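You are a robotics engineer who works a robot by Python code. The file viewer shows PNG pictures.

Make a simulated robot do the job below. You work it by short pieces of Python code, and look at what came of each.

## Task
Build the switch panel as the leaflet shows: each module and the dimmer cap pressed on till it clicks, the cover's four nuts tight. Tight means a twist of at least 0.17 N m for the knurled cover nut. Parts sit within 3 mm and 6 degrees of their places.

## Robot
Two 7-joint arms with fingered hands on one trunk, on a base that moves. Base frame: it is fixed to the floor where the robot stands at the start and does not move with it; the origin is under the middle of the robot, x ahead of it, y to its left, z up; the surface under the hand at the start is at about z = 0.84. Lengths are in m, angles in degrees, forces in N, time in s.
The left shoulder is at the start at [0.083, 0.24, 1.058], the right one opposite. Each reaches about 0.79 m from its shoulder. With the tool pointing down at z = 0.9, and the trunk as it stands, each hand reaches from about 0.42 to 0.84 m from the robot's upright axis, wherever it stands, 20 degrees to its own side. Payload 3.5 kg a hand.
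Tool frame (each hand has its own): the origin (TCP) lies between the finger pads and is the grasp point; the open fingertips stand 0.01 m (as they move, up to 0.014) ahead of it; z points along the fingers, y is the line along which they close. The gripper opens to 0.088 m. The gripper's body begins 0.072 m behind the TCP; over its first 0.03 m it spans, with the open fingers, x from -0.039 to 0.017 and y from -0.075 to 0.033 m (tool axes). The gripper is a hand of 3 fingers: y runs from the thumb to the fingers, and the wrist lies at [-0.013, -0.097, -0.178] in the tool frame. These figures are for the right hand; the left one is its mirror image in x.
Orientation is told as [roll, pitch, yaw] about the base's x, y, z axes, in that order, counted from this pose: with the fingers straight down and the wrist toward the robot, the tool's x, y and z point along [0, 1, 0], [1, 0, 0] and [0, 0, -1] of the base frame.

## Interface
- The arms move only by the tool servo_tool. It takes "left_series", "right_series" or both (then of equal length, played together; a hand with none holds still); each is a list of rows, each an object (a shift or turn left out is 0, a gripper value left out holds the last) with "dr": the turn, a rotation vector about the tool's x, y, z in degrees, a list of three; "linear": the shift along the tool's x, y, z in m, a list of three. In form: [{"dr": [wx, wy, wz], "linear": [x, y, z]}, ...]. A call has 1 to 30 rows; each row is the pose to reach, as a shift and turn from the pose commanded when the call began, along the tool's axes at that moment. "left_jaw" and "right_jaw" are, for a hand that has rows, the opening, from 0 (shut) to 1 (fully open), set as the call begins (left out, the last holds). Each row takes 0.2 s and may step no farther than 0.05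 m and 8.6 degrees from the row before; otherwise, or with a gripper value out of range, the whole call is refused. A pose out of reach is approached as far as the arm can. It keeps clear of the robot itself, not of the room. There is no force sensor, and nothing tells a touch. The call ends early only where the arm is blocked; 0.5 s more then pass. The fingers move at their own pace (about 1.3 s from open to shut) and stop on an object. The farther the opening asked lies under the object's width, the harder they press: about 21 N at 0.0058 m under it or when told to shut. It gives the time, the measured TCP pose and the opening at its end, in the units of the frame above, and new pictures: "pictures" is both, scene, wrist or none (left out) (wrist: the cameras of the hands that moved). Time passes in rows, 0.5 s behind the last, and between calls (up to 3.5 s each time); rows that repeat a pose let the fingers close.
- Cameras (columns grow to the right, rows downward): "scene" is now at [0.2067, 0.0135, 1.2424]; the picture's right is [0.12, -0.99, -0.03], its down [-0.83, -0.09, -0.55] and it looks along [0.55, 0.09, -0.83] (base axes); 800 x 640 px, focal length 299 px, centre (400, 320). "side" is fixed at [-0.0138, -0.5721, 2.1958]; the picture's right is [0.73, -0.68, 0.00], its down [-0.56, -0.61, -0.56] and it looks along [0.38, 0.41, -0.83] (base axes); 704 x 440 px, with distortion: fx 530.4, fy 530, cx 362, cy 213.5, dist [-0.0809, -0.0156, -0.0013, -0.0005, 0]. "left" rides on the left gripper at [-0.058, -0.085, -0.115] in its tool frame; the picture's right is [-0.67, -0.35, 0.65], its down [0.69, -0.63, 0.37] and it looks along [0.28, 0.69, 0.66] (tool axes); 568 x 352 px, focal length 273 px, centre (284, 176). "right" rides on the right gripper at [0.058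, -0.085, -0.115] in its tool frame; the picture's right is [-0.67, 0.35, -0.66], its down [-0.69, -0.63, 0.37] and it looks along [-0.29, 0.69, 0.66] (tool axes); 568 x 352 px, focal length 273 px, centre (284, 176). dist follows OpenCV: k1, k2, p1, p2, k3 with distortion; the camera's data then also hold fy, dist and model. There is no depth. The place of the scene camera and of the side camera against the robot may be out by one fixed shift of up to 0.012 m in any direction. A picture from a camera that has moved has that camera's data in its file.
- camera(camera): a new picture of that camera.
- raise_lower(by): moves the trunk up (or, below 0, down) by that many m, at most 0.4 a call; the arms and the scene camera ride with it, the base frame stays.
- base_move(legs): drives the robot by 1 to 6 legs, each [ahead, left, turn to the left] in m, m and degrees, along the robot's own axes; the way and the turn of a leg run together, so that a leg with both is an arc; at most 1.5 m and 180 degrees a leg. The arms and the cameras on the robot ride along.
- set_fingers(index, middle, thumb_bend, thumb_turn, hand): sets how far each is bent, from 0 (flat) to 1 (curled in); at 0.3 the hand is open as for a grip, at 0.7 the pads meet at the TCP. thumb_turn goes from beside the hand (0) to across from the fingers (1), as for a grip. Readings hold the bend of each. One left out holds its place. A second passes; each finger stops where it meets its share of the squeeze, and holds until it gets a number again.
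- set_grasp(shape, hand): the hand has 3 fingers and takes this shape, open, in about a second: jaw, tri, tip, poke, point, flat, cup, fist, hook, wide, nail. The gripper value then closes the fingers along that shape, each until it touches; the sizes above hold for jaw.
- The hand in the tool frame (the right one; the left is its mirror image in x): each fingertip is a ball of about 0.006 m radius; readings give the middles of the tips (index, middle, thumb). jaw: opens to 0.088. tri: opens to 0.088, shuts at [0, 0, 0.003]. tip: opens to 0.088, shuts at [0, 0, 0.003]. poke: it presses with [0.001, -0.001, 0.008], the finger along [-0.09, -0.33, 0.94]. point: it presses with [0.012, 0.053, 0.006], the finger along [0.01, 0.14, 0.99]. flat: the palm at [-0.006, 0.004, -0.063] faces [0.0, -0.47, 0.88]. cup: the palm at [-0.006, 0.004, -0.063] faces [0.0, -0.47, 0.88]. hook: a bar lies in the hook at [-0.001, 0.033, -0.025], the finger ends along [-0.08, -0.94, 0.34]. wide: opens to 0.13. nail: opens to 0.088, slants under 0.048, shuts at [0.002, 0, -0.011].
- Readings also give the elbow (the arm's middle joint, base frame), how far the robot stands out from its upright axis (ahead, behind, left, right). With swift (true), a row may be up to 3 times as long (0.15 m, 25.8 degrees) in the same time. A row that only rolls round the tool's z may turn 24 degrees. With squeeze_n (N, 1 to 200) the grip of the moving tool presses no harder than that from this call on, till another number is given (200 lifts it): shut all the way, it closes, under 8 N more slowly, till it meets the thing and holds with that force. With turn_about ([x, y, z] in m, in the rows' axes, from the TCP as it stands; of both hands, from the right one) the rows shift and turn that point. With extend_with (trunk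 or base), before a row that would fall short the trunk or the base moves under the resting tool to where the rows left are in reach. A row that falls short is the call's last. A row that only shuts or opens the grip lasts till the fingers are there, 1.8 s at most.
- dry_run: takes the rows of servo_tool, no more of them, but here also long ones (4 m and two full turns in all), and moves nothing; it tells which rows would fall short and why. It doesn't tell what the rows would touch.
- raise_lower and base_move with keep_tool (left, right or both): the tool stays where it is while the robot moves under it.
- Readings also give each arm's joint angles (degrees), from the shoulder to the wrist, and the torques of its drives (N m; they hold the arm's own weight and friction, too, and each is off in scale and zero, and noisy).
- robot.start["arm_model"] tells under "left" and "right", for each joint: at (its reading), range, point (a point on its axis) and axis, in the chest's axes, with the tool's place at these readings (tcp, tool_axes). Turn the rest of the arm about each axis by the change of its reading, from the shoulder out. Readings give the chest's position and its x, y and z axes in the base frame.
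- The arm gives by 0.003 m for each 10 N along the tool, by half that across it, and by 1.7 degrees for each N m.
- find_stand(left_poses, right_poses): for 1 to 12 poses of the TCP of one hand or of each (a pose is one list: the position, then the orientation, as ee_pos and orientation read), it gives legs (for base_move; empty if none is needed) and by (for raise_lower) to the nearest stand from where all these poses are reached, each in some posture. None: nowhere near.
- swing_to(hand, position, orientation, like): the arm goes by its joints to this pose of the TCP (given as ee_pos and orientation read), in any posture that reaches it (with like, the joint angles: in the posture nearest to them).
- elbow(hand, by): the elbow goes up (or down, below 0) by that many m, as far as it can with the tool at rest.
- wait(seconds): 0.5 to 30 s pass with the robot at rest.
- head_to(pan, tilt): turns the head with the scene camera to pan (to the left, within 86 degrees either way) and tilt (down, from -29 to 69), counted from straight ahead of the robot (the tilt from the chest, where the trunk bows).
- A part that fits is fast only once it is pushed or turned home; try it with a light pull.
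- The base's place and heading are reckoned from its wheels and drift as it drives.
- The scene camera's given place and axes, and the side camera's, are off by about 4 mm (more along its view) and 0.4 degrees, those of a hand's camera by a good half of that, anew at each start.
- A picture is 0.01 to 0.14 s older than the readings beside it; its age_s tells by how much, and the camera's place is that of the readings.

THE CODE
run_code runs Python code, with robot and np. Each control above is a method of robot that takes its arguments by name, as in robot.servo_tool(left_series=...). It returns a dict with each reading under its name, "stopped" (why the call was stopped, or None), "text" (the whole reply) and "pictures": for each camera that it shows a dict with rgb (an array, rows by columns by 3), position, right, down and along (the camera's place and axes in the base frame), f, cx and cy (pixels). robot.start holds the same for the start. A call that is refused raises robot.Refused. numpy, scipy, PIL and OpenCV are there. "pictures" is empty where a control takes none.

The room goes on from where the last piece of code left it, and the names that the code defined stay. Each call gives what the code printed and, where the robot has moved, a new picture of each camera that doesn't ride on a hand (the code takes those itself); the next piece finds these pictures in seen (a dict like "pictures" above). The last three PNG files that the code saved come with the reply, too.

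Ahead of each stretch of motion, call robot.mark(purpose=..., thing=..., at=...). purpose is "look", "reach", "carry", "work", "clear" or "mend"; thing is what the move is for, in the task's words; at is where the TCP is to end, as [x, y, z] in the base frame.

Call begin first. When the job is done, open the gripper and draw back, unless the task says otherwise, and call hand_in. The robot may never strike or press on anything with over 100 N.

Request:
begin()

```text
The code runs in /workdir/runs/start0.
t: 0.0
left_ee_pos: [0.3982, 0.3681, 1.1138]
left_orientation: [0.0, 0.0, 0.0]
left_width: 0.0875
left_shape: jaw
left_bend: [0.3, 0.3, 0.3, 0.97]
left_fingertips: [[-0.0059, 0.049, 0.0023], [0.0087, 0.05, 0.0026], [-0.0004, -0.0499, 0.0017]]
left_joint angles: [4.3, 100.3, 55.1, 119.2, 137.1, -114.9, 76.3]
left_joint torques: [2.96, 8.39, 3.68, -2.32, -0.23, 0.16, 0.11]
left_elbow: [0.1182, 0.5316, 1.1315]
right_ee_pos: [0.431, 0.0272, 1.091]
right_orientation: [0.0, 0.1, 0.0]
right_width: 0.0877
right_shape: jaw
right_bend: [0.3, 0.3, 0.3, 0.97]
right_fingertips: [[0.0045, 0.0488, 0.0014], [-0.0091, 0.0502, 0.0028], [-0.0007, -0.0496, 0.0011]]
right_joint angles: [138.5, 44.4, -78.1, 110.6, -123.7, 109.5, -118.5]
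right_joint torques: [9.66, 3.13, 4.03, -3.17, -0.39, -0.22, 0.11]
right_elbow: [0.3361, -0.27, 1.2749]
trunk travel left (down, up): [-0.15, 0.305]
robot x, y, heading: [0.0015, -0.0018, -0.1]
stands out: [0.496, 0.234, 0.602, 0.324]
chest position: [0.0468, 0.0018, 1.0675]
chest axes: [[0.9696, -0.0004, -0.2448], [0.0, 1.0, -0.0015], [0.2448, 0.0014, 0.9696]]
head pan, tilt: [7.2, 42.3]
at 0 s; pictures: scene, side
```

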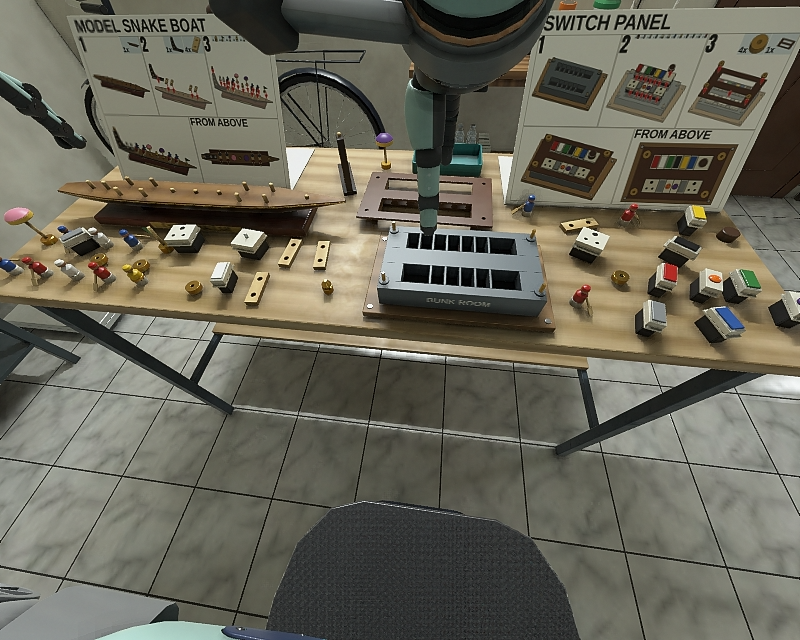

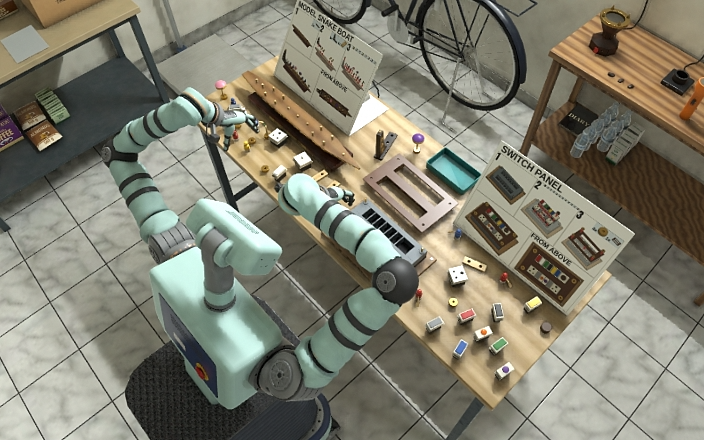

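```python
import numpy as np, cv2, json, os
from PIL import Image
print(robot.start.keys())
print(robot.start['arm_model'])
P=robot.start['pictures']
for k,v in P.items(): print(k,{a:b for a,b in v.items() if a!='rgb'})
def crop(p,x0,y0,x1,y1,s,name):
    im=p['rgb'] if isinstance(p,dict) else p
    c=np.array(im)[y0:y1,x0:x1]
    c=cv2.resize(c,None,fx=s,fy=s,interpolation=cv2.INTER_CUBIC)
    Image.fromarray(c).save(name)
crop(P['scene'],500,0,800,220,5,'a.png')
l=robot.camera(camera='left'); r=robot.camera(camera='right')
print(l.keys())
crop(l['pictures']['left'],0,0,568,352,2,'l.png')
crop(r['pictures']['right'],0,0,568,352,2,'r.png')
```

```text
dict_keys(['stopped', 'text', 't', 'left_ee_pos', 'left_orientation', 'left_width', 'left_shape', 'left_bend', 'left_fingertips', 'left_joint angles', 'left_joint torques', 'left_elbow', 'right_ee_pos', 'right_orientation', 'right_width', 'right_shape', 'right_bend', 'right_fingertips', 'right_joint angles', 'right_joint torques', 'right_elbow', 'trunk travel left (down, up)', 'robot x, y, heading', 'stands out', 'chest position', 'chest axes', 'head pan, tilt', 'pictures', 'arm_model'])
{'left': {'at': [4.29, 100.25, 55.06, 119.22, 137.08, -114.89, 76.31], 'range': [[-66.0, 170.0], [-23.0, 147.0], [-147.0, 147.0], [2.0, 144.0], [-164.0, 164.0], [-164.0, 164.0], [-172.0, 172.0]], 'point': [[0.0364, 0.1714, 0.0008], [0.0378, 0.2388, 0.001], [0.0386, 0.3277, 0.0172], [0.0549, 0.5304, 0.0796], [0.1025, 0.4964, 0.1556], [0.1878, 0.3761, 0.2822], [0.2308, 0.3762, 0.2478]], 'axis': [[0.0013, -0.9549, -0.2969], [0.997, -0.0218, 0.0745], [-0.0081, -0.9837, -0.1797], [0.8615, 0.0844, -0.5007], [-0.4391, 0.6188, -0.6513], [-0.9163, -0.2045, -0.3445], [-0.7805, -0.0016, 0.6251]], 'slides': [False, False, False, False, False, False, False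], 'tcp': [0.3257, 0.3638, 0.1338], 'tool_axes': [[-0.0003, 1.0, 0.0022], [0.969, -0.0002, 0.2472], [0.2472, 0.0022, -0.969]]}, 'right': {'at': [138.47, 44.36, -78.11, 110.62, -123.7, 109.49, -118.51], 'range': [[-66.0, 170.0], [-23.0, 147.0], [-147.0, 147.0], [2.0, 144.0], [-164.0, 164.0], [-164.0, 164.0], [-172.0, 172.0]], 'point': [[0.0365, -0.1746, 0.0003], [0.0496, -0.2317, 0.0336], [0.1027, -0.2534, 0.1034], [0.2306, -0.276, 0.2719], [0.2411, -0.1818, 0.2865], [0.2265, 0.0112, 0.269], [0.2694, 0.0114, 0.2346]], 'axis': [[-0.0006, -0.9558, 0.2941], [0.7506, -0.1948, -0.6314], [0.5876, -0.2403, 0.7727], [-0.7968, -0.0053, 0.6042], [-0.0749, 0.9931, -0.0901], [-0.0865, 0.415, -0.9057], [0.78, 0.0021, -0.6258]], 'slides': [False, False, False, False, False, False, False], 'tcp': [0.3642, 0.0244, 0.1205], 'tool_axes': [[-0.0011, 1.0, 0.0019], [0.9692, 0.0006, 0.2463], [0.2463, 0.0021, -0.9692]]}}
scene {'position': array([0.2067, 0.0135, 1.2424]), 'right': array([ 0.1218, -0.9921, -0.0293]), 'down': array([-0.8284, -0.0854, -0.5536]), 'along': array([ 0.5467,  0.0917, -0.8323]), 'f': 298.6, 'cx': 400.0, 'cy': 320.0, 'age_s': 0.045}
right {'position': array([0.3474, 0.087 , 1.2055]), 'right': array([ 0.3508, -0.6687,  0.6555]), 'down': array([-0.6297, -0.6866, -0.3634]), 'along': array([ 0.6931, -0.2852, -0.6619]), 'f': 273.4, 'cx': 284.0, 'cy': 176.0, 'age_s': 0.035}
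left {'position': array([0.3132, 0.3081, 1.2285]), 'right': array([-0.3495, -0.6702, -0.6547]), 'down': array([-0.6291,  0.6857, -0.3661]), 'along': array([ 0.6943,  0.284 , -0.6612]), 'f': 273.4, 'cx': 284.0, 'cy': 176.0, 'age_s': 0.025}
side {'position': array([-0.0138, -0.5721,  2.1958]), 'right': array([ 0.7344, -0.6788,  0.    ]), 'down': array([-0.5637, -0.6099, -0.557 ]), 'along': array([ 0.378 ,  0.409 , -0.8305]), 'f': 530.4, 'cx': 362.0, 'cy': 213.5, 'fy': 530.0, 'dist': array([-0.0809, -0.0156, -0.0013, -0.0005,  0.    ]), 'model': 'radial', 'age_s': 0.024}
dict_keys(['stopped', 'text', 'taken', 'pictures'])
at 0 s; pictures: a.png, l.png, r.png
```

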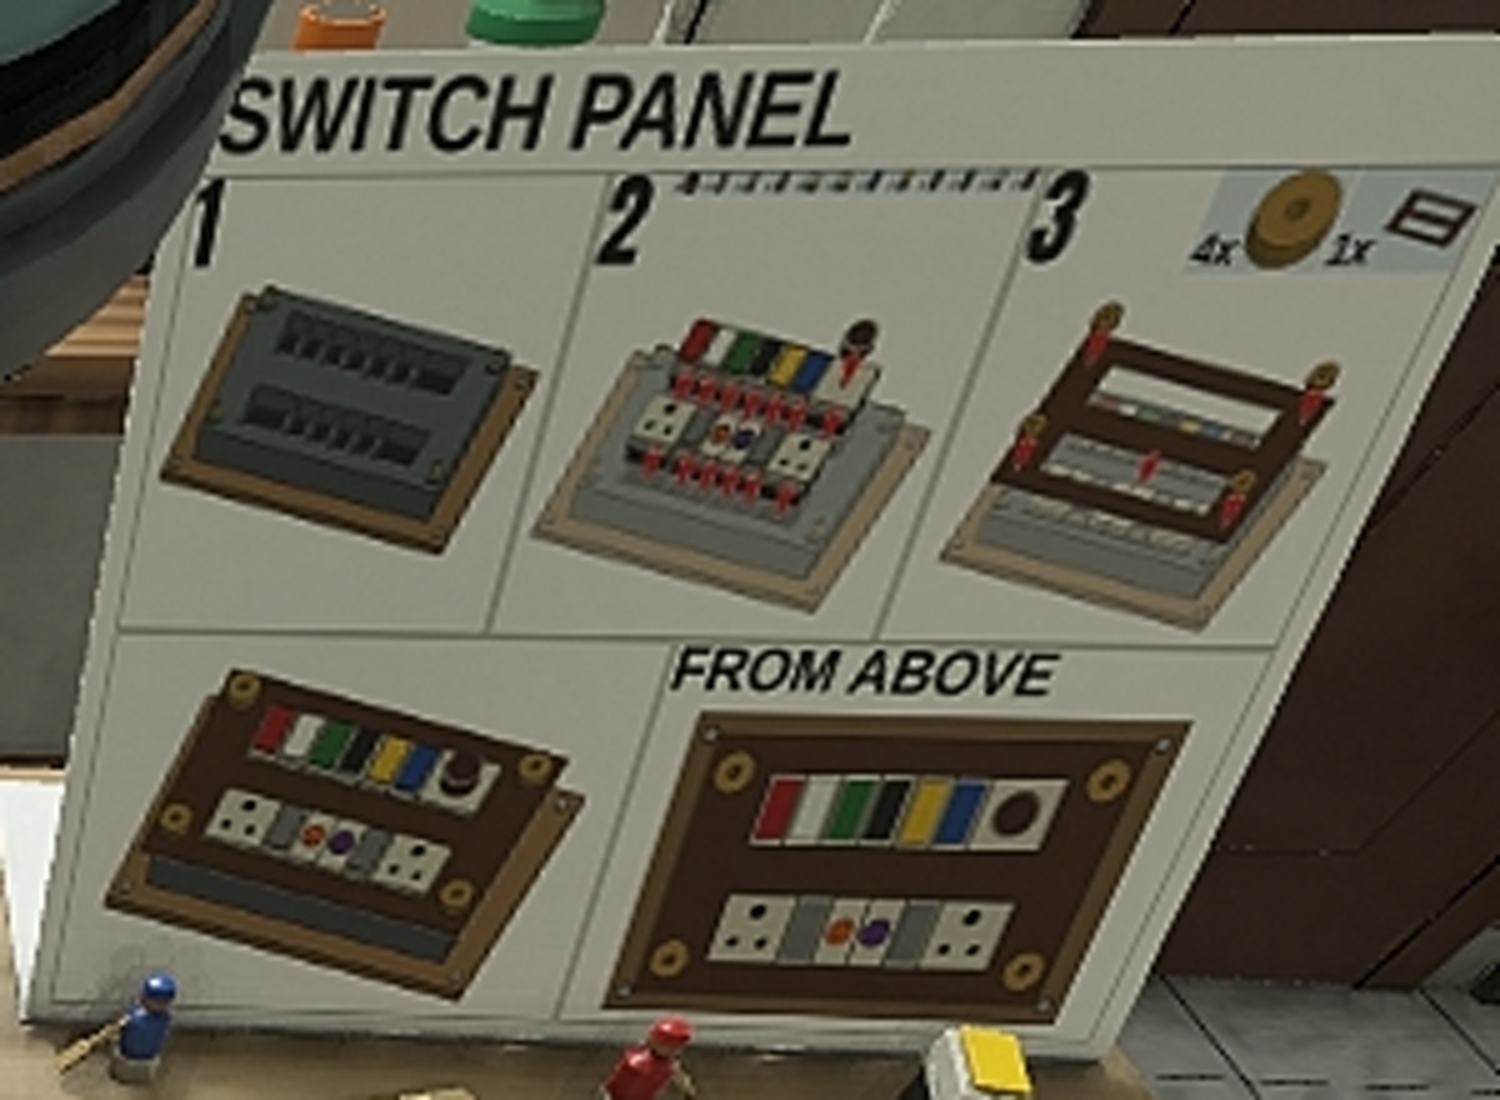

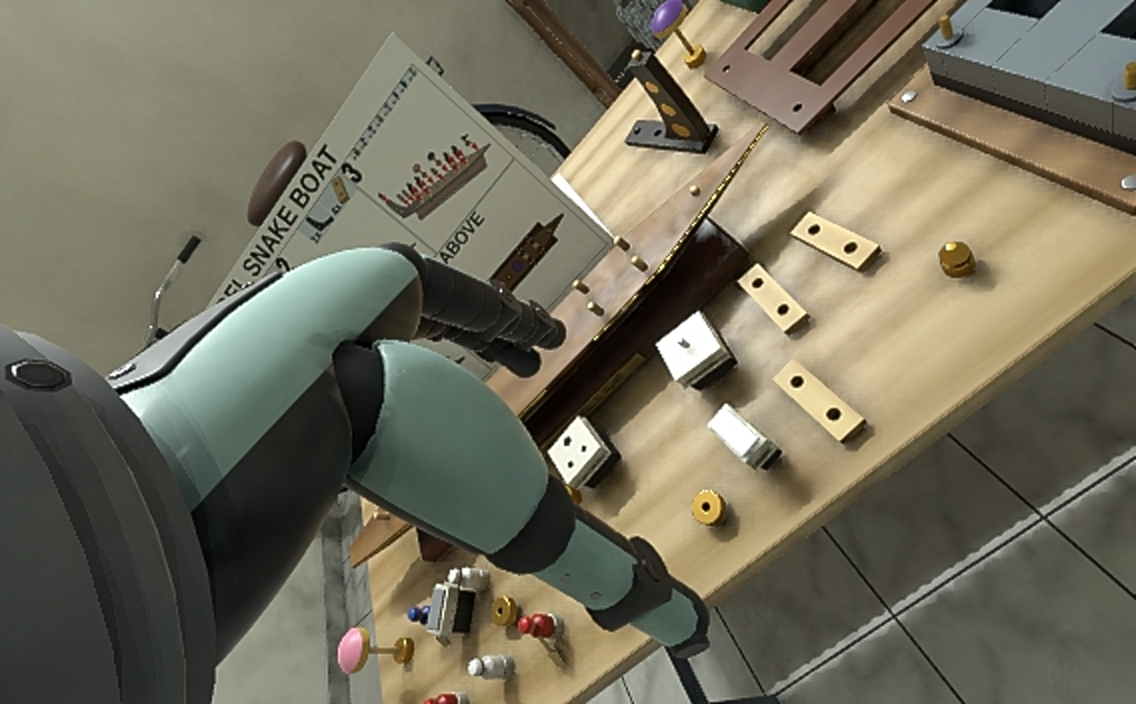

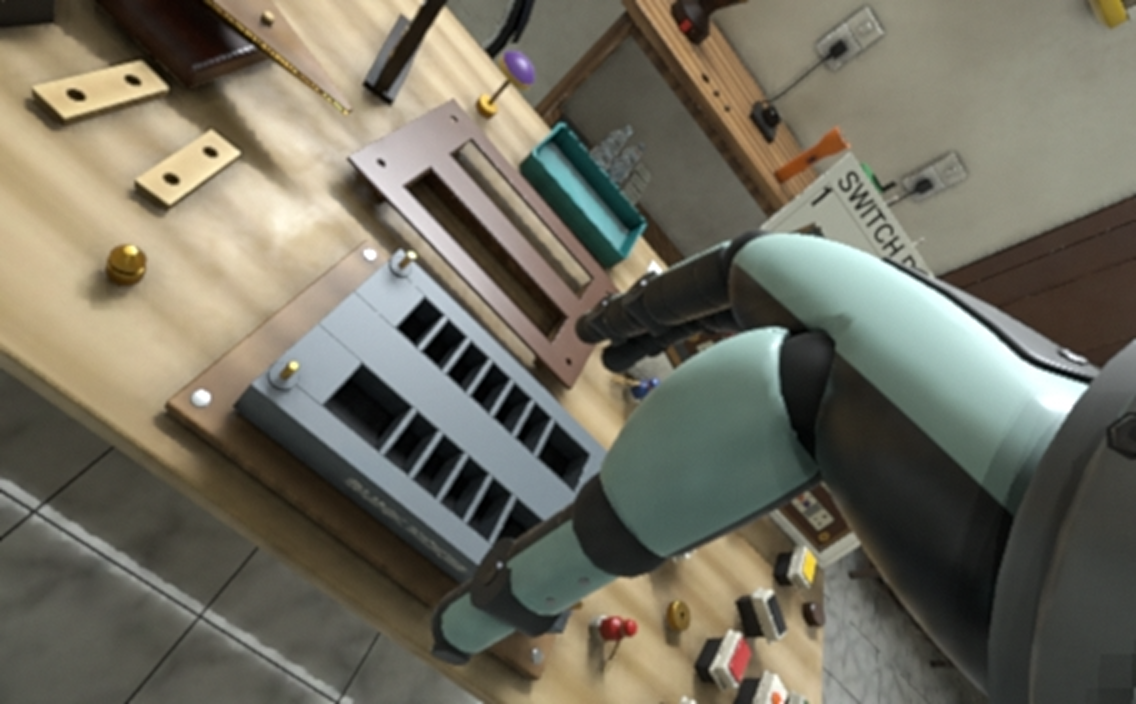

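```python
L0=l['pictures']['left']; R0=r['pictures']['right']; S0=P['scene']; D0=P['side']
crop(S0,540,180,800,370,6,'a.png')
crop(S0,0,170,280,330,5,'b.png')
crop(S0,340,150,570,350,6,'c.png')
```

```text
at 0 s; pictures: a.png, b.png, c.png
```

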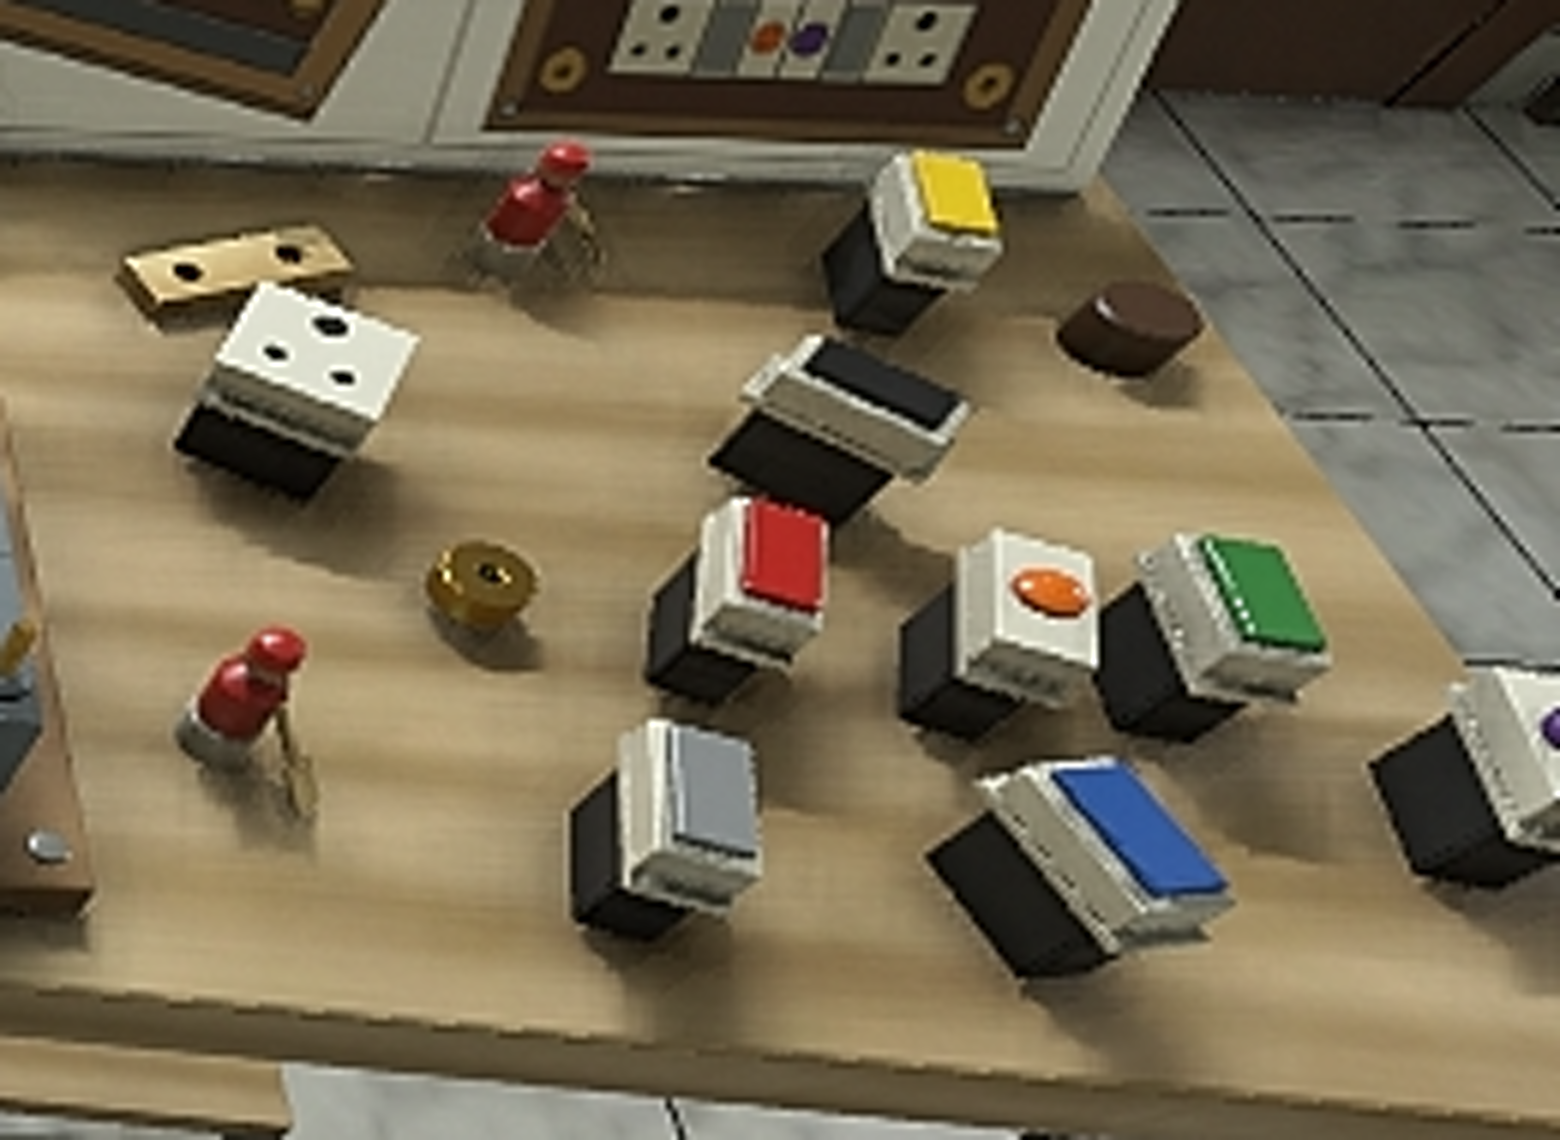

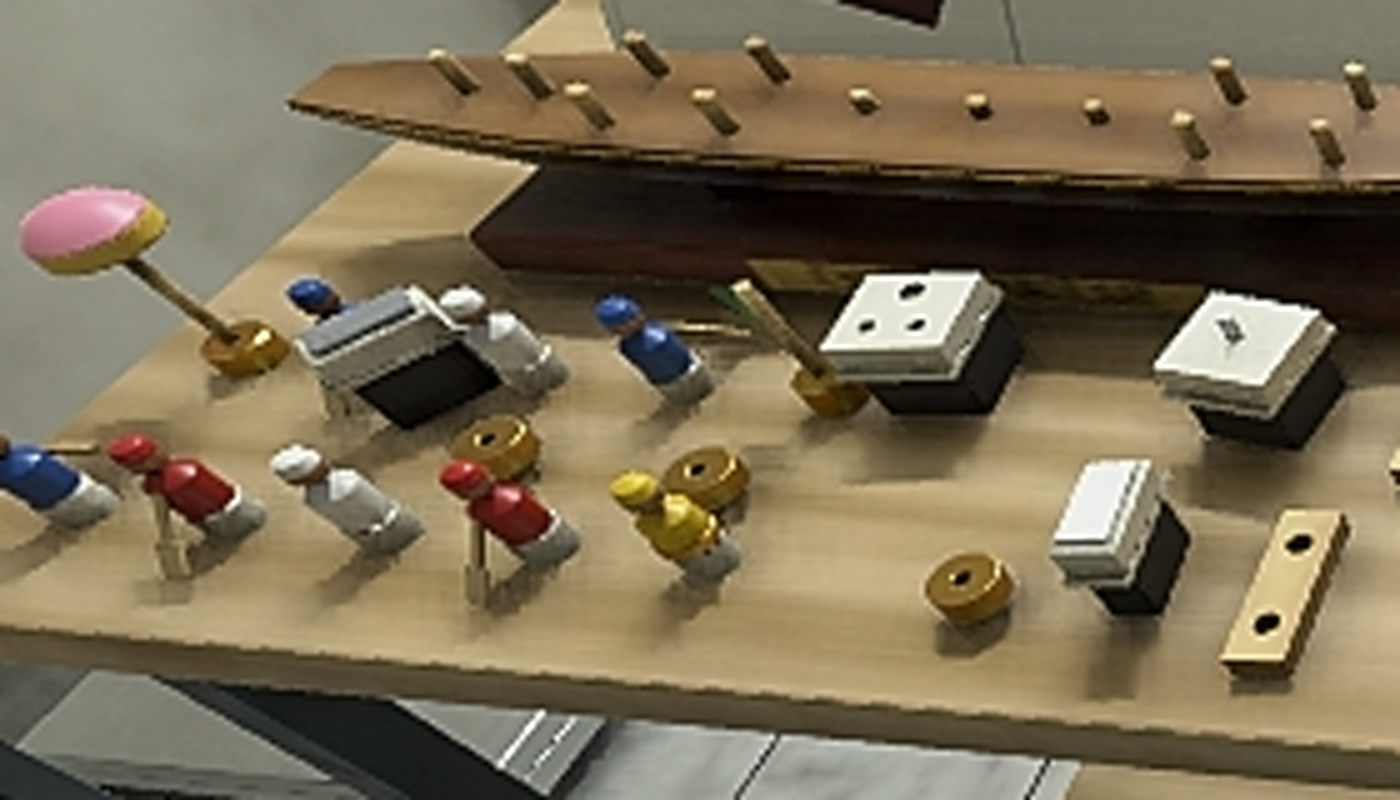

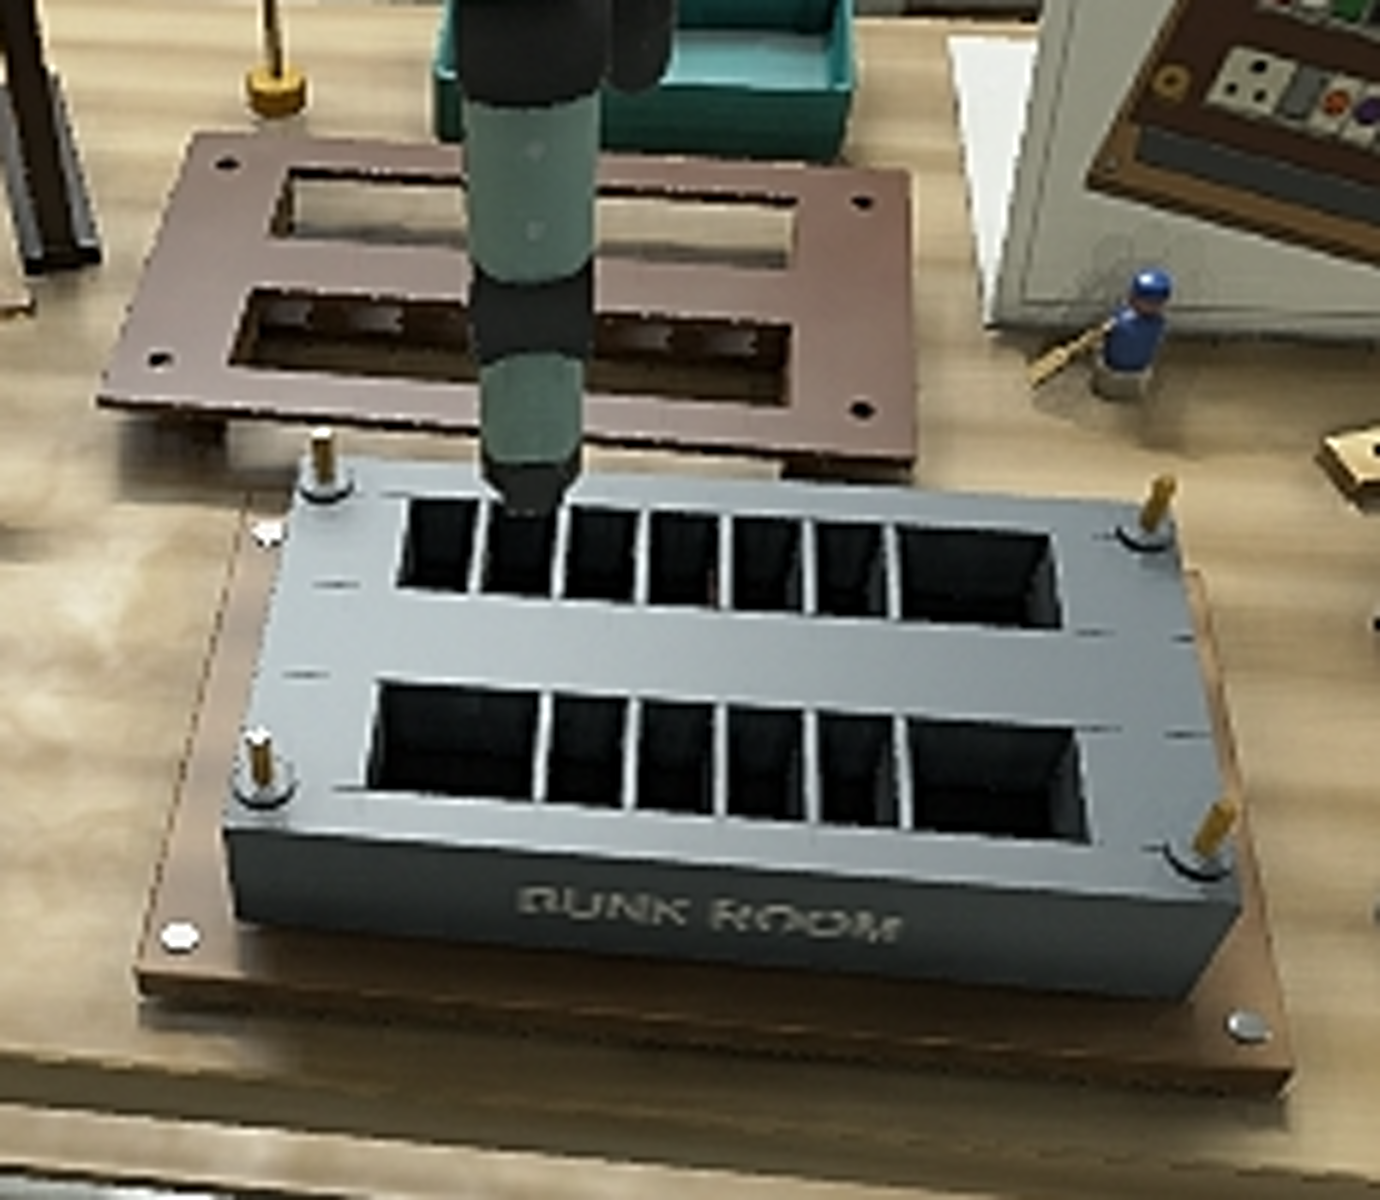

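```python
crop(D0,400,230,600,420,6,'a.png')
crop(D0,190,50,400,230,6,'b.png')
crop(D0,330,120,500,290,6,'c.png')
```

```text
at 0 s; pictures: a.png, b.png, c.png
```

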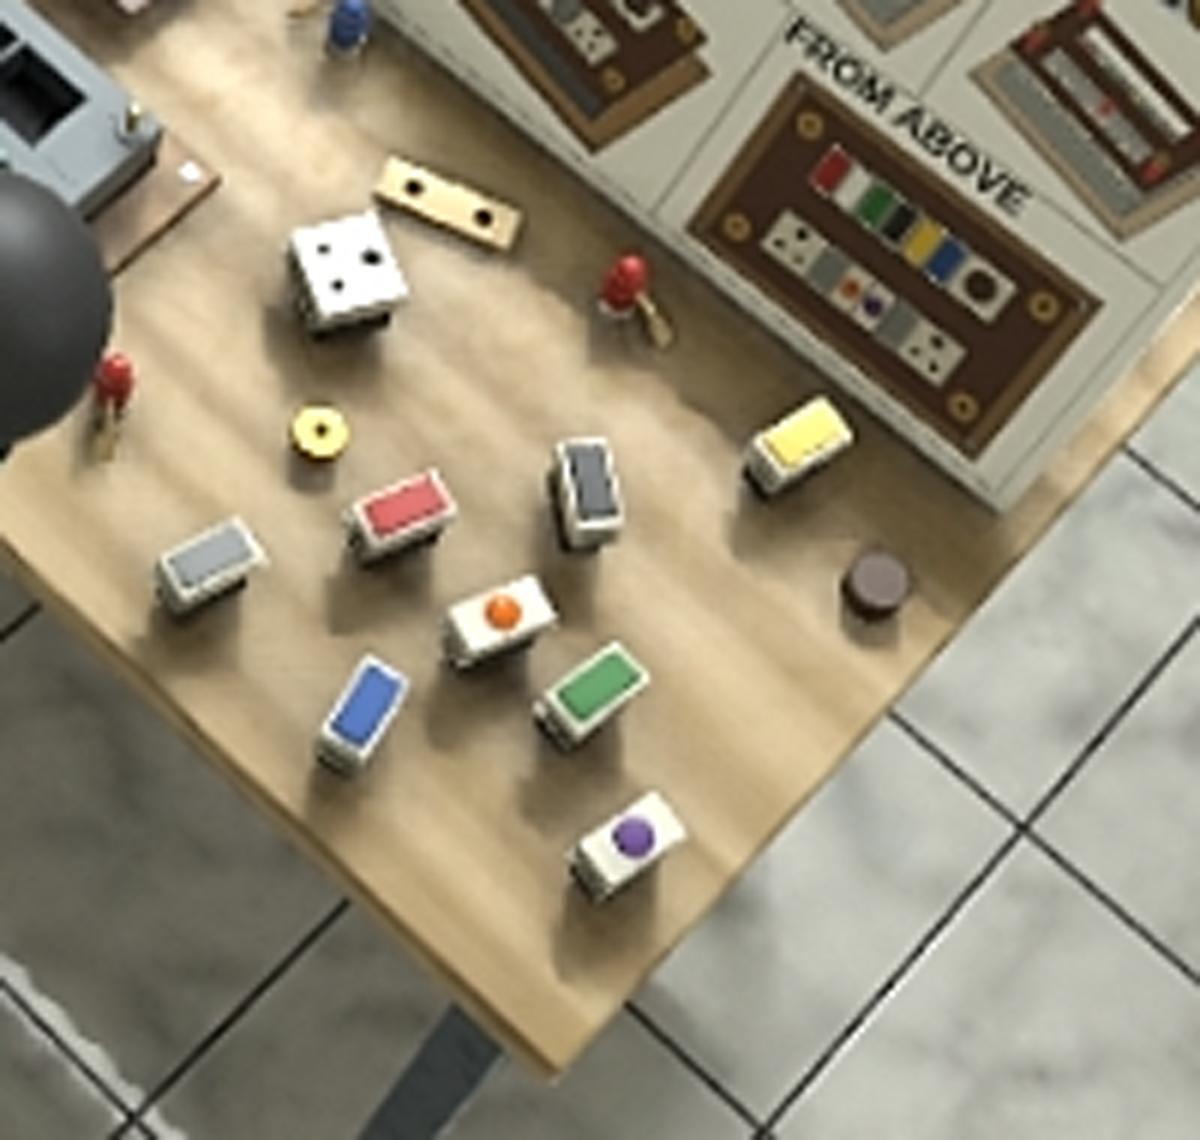

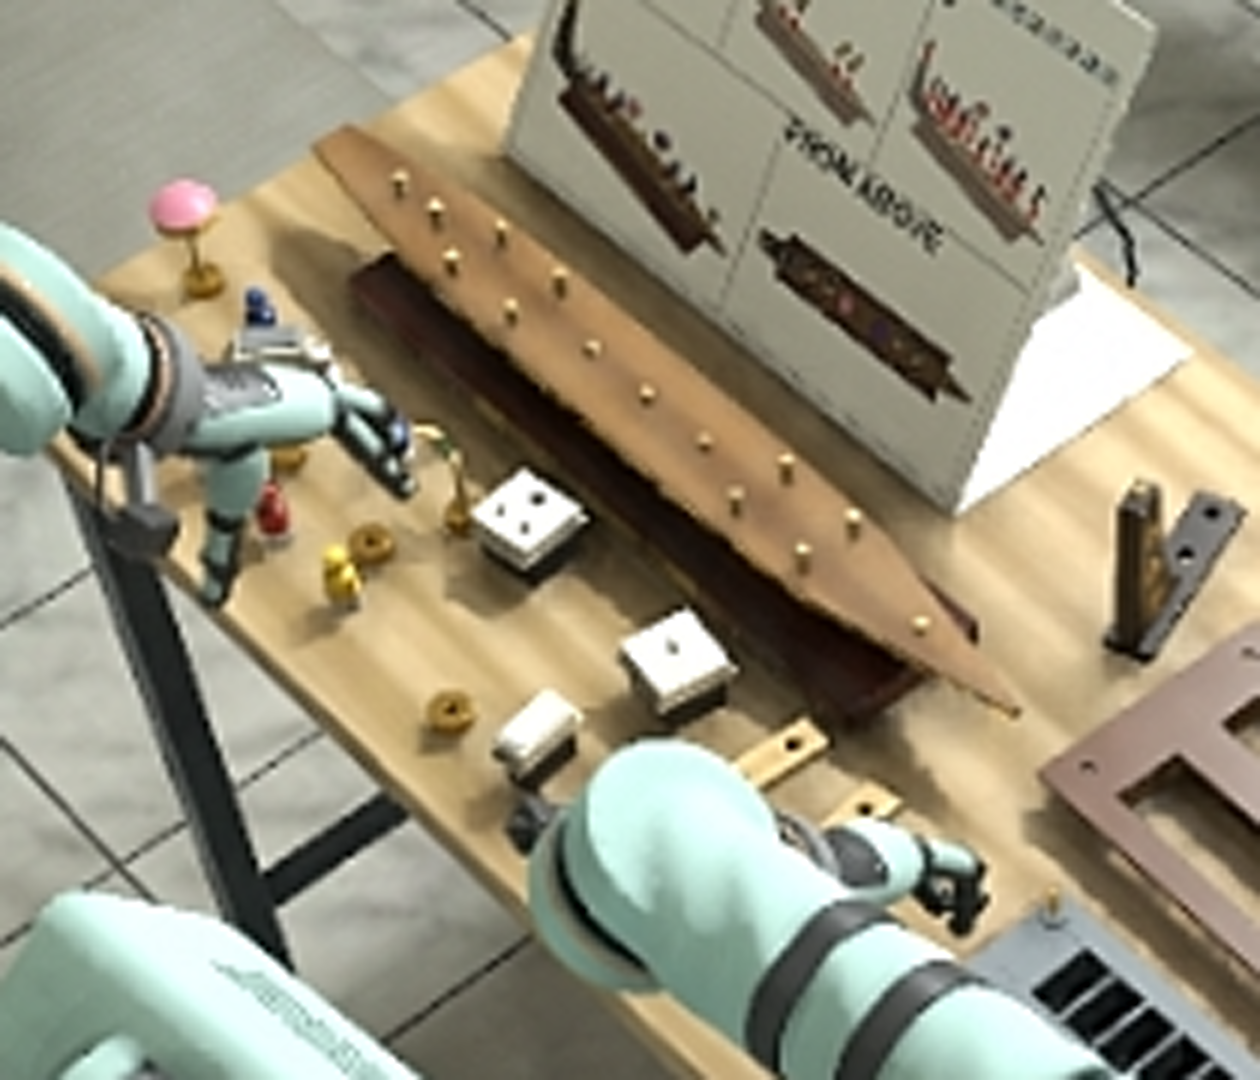

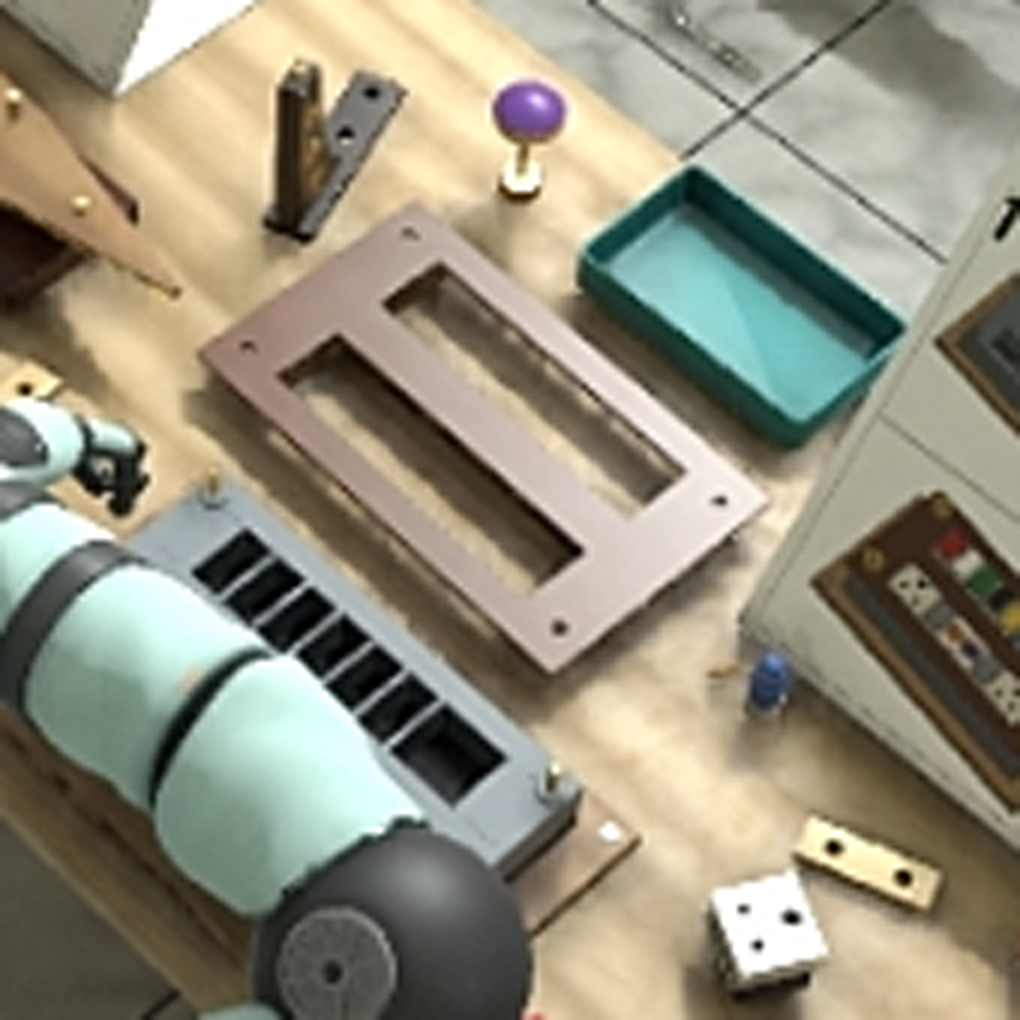

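```python
from scipy.spatial.transform import Rotation as Rot
from scipy.optimize import least_squares
np.set_printoptions(precision=4,suppress=True,linewidth=160)
RB=np.array([[0,1,0],[1,0,0],[0,0,-1.]]).T
def ori2R(o): return Rot.from_euler('xyz',o,degrees=True).as_matrix()@RB
def R2ori(R): return Rot.from_matrix(R@RB.T).as_euler('xyz',degrees=True)
def camR(p): return np.array([p['right'],p['down'],p['along']]).T
def proj(p,X):
    X=np.atleast_2d(np.array(X,float)); c=(X-p['position'])@camR(p)
    x=c[:,0]/c[:,2]; y=c[:,1]/c[:,2]
    if 'dist' in p:
        k1,k2,p1,p2,k3=p['dist']; r2=x*x+y*y; d=1+k1*r2+k2*r2*r2+k3*r2**3
        x,y=x*d+2*p1*x*y+p2*(r2+2*x*x), y*d+p1*(r2+2*y*y)+2*p2*x*y
    return np.stack([p['f']*x+p['cx'],p.get('fy',p['f'])*y+p['cy']],1)
def ray(p,uv):
    x=(uv[0]-p['cx'])/p['f']; y=(uv[1]-p['cy'])/p.get('fy',p['f'])
    if 'dist' in p:
        K=np.array([[p['f'],0,p['cx']],[0,p['fy'],p['cy']],[0,0,1]])
        x,y=cv2.undistortPoints(np.array([[uv]],float),K,np.array(p['dist']))[0,0]
    d=camR(p)@np.array([x,y,1.]); return d/np.linalg.norm(d)
def onz(p,uv,z):
    d=ray(p,uv); return p['position']+d*(z-p['position'][2])/d[2]
def tri(obs):
    A=np.zeros((3,3)); b=np.zeros(3)
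    for p,uv in obs:
        d=ray(p,uv); M=np.eye(3)-np.outer(d,d); A+=M; b+=M@p['position']
    X=np.linalg.solve(A,b); return X,[np.round(proj(p,X)[0]-uv,1) for p,uv in obs]
# continuous pixel coords: pixel i covers [i,i+1]
def zoom(p,x0,y0,x1,y1,s,name,pts=None,lines=None,gamma=1.0,grid=True):
    im=p['rgb'] if isinstance(p,dict) else p
    H,W=im.shape[:2]; x0=int(max(0,x0));y0=int(max(0,y0));x1=int(min(W,x1));y1=int(min(H,y1))
    c=np.array(im)[y0:y1,x0:x1]
    c=cv2.resize(c,None,fx=s,fy=s,interpolation=cv2.INTER_CUBIC)
    if gamma!=1: c=(255*(c/255.)**gamma).astype(np.uint8)
    c=np.ascontiguousarray(c)
    if lines is not None:
        for L in lines:
            col=(0,255,0)
            if isinstance(L,tuple): L,col=L
            q=((np.array(L)-[x0,y0])*s-0.5)*16
            cv2.polylines(c,[q.astype(np.int32)],False,col,1,cv2.LINE_AA,4)
    if pts is not None:
        for u in pts:
            q=((np.array(u)-[x0,y0])*s).astype(int); cv2.drawMarker(c,(int(q[0]),int(q[1])),(255,0,255),cv2.MARKER_CROSS,12,1)
    Image.fromarray(c).save(name); print(name,'origin',x0,y0,'scale',s)
    return c
zoom(R0,70,100,330,320,6,'a.png')
zoom(L0,430,0,568,150,8,'b.png')
zoom(L0,260,130,450,280,8,'c.png')
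```

```text
a.png origin 70 100 scale 6
b.png origin 430 0 scale 8
c.png origin 260 130 scale 8
at 0 s; pictures: a.png, b.png, c.png
```

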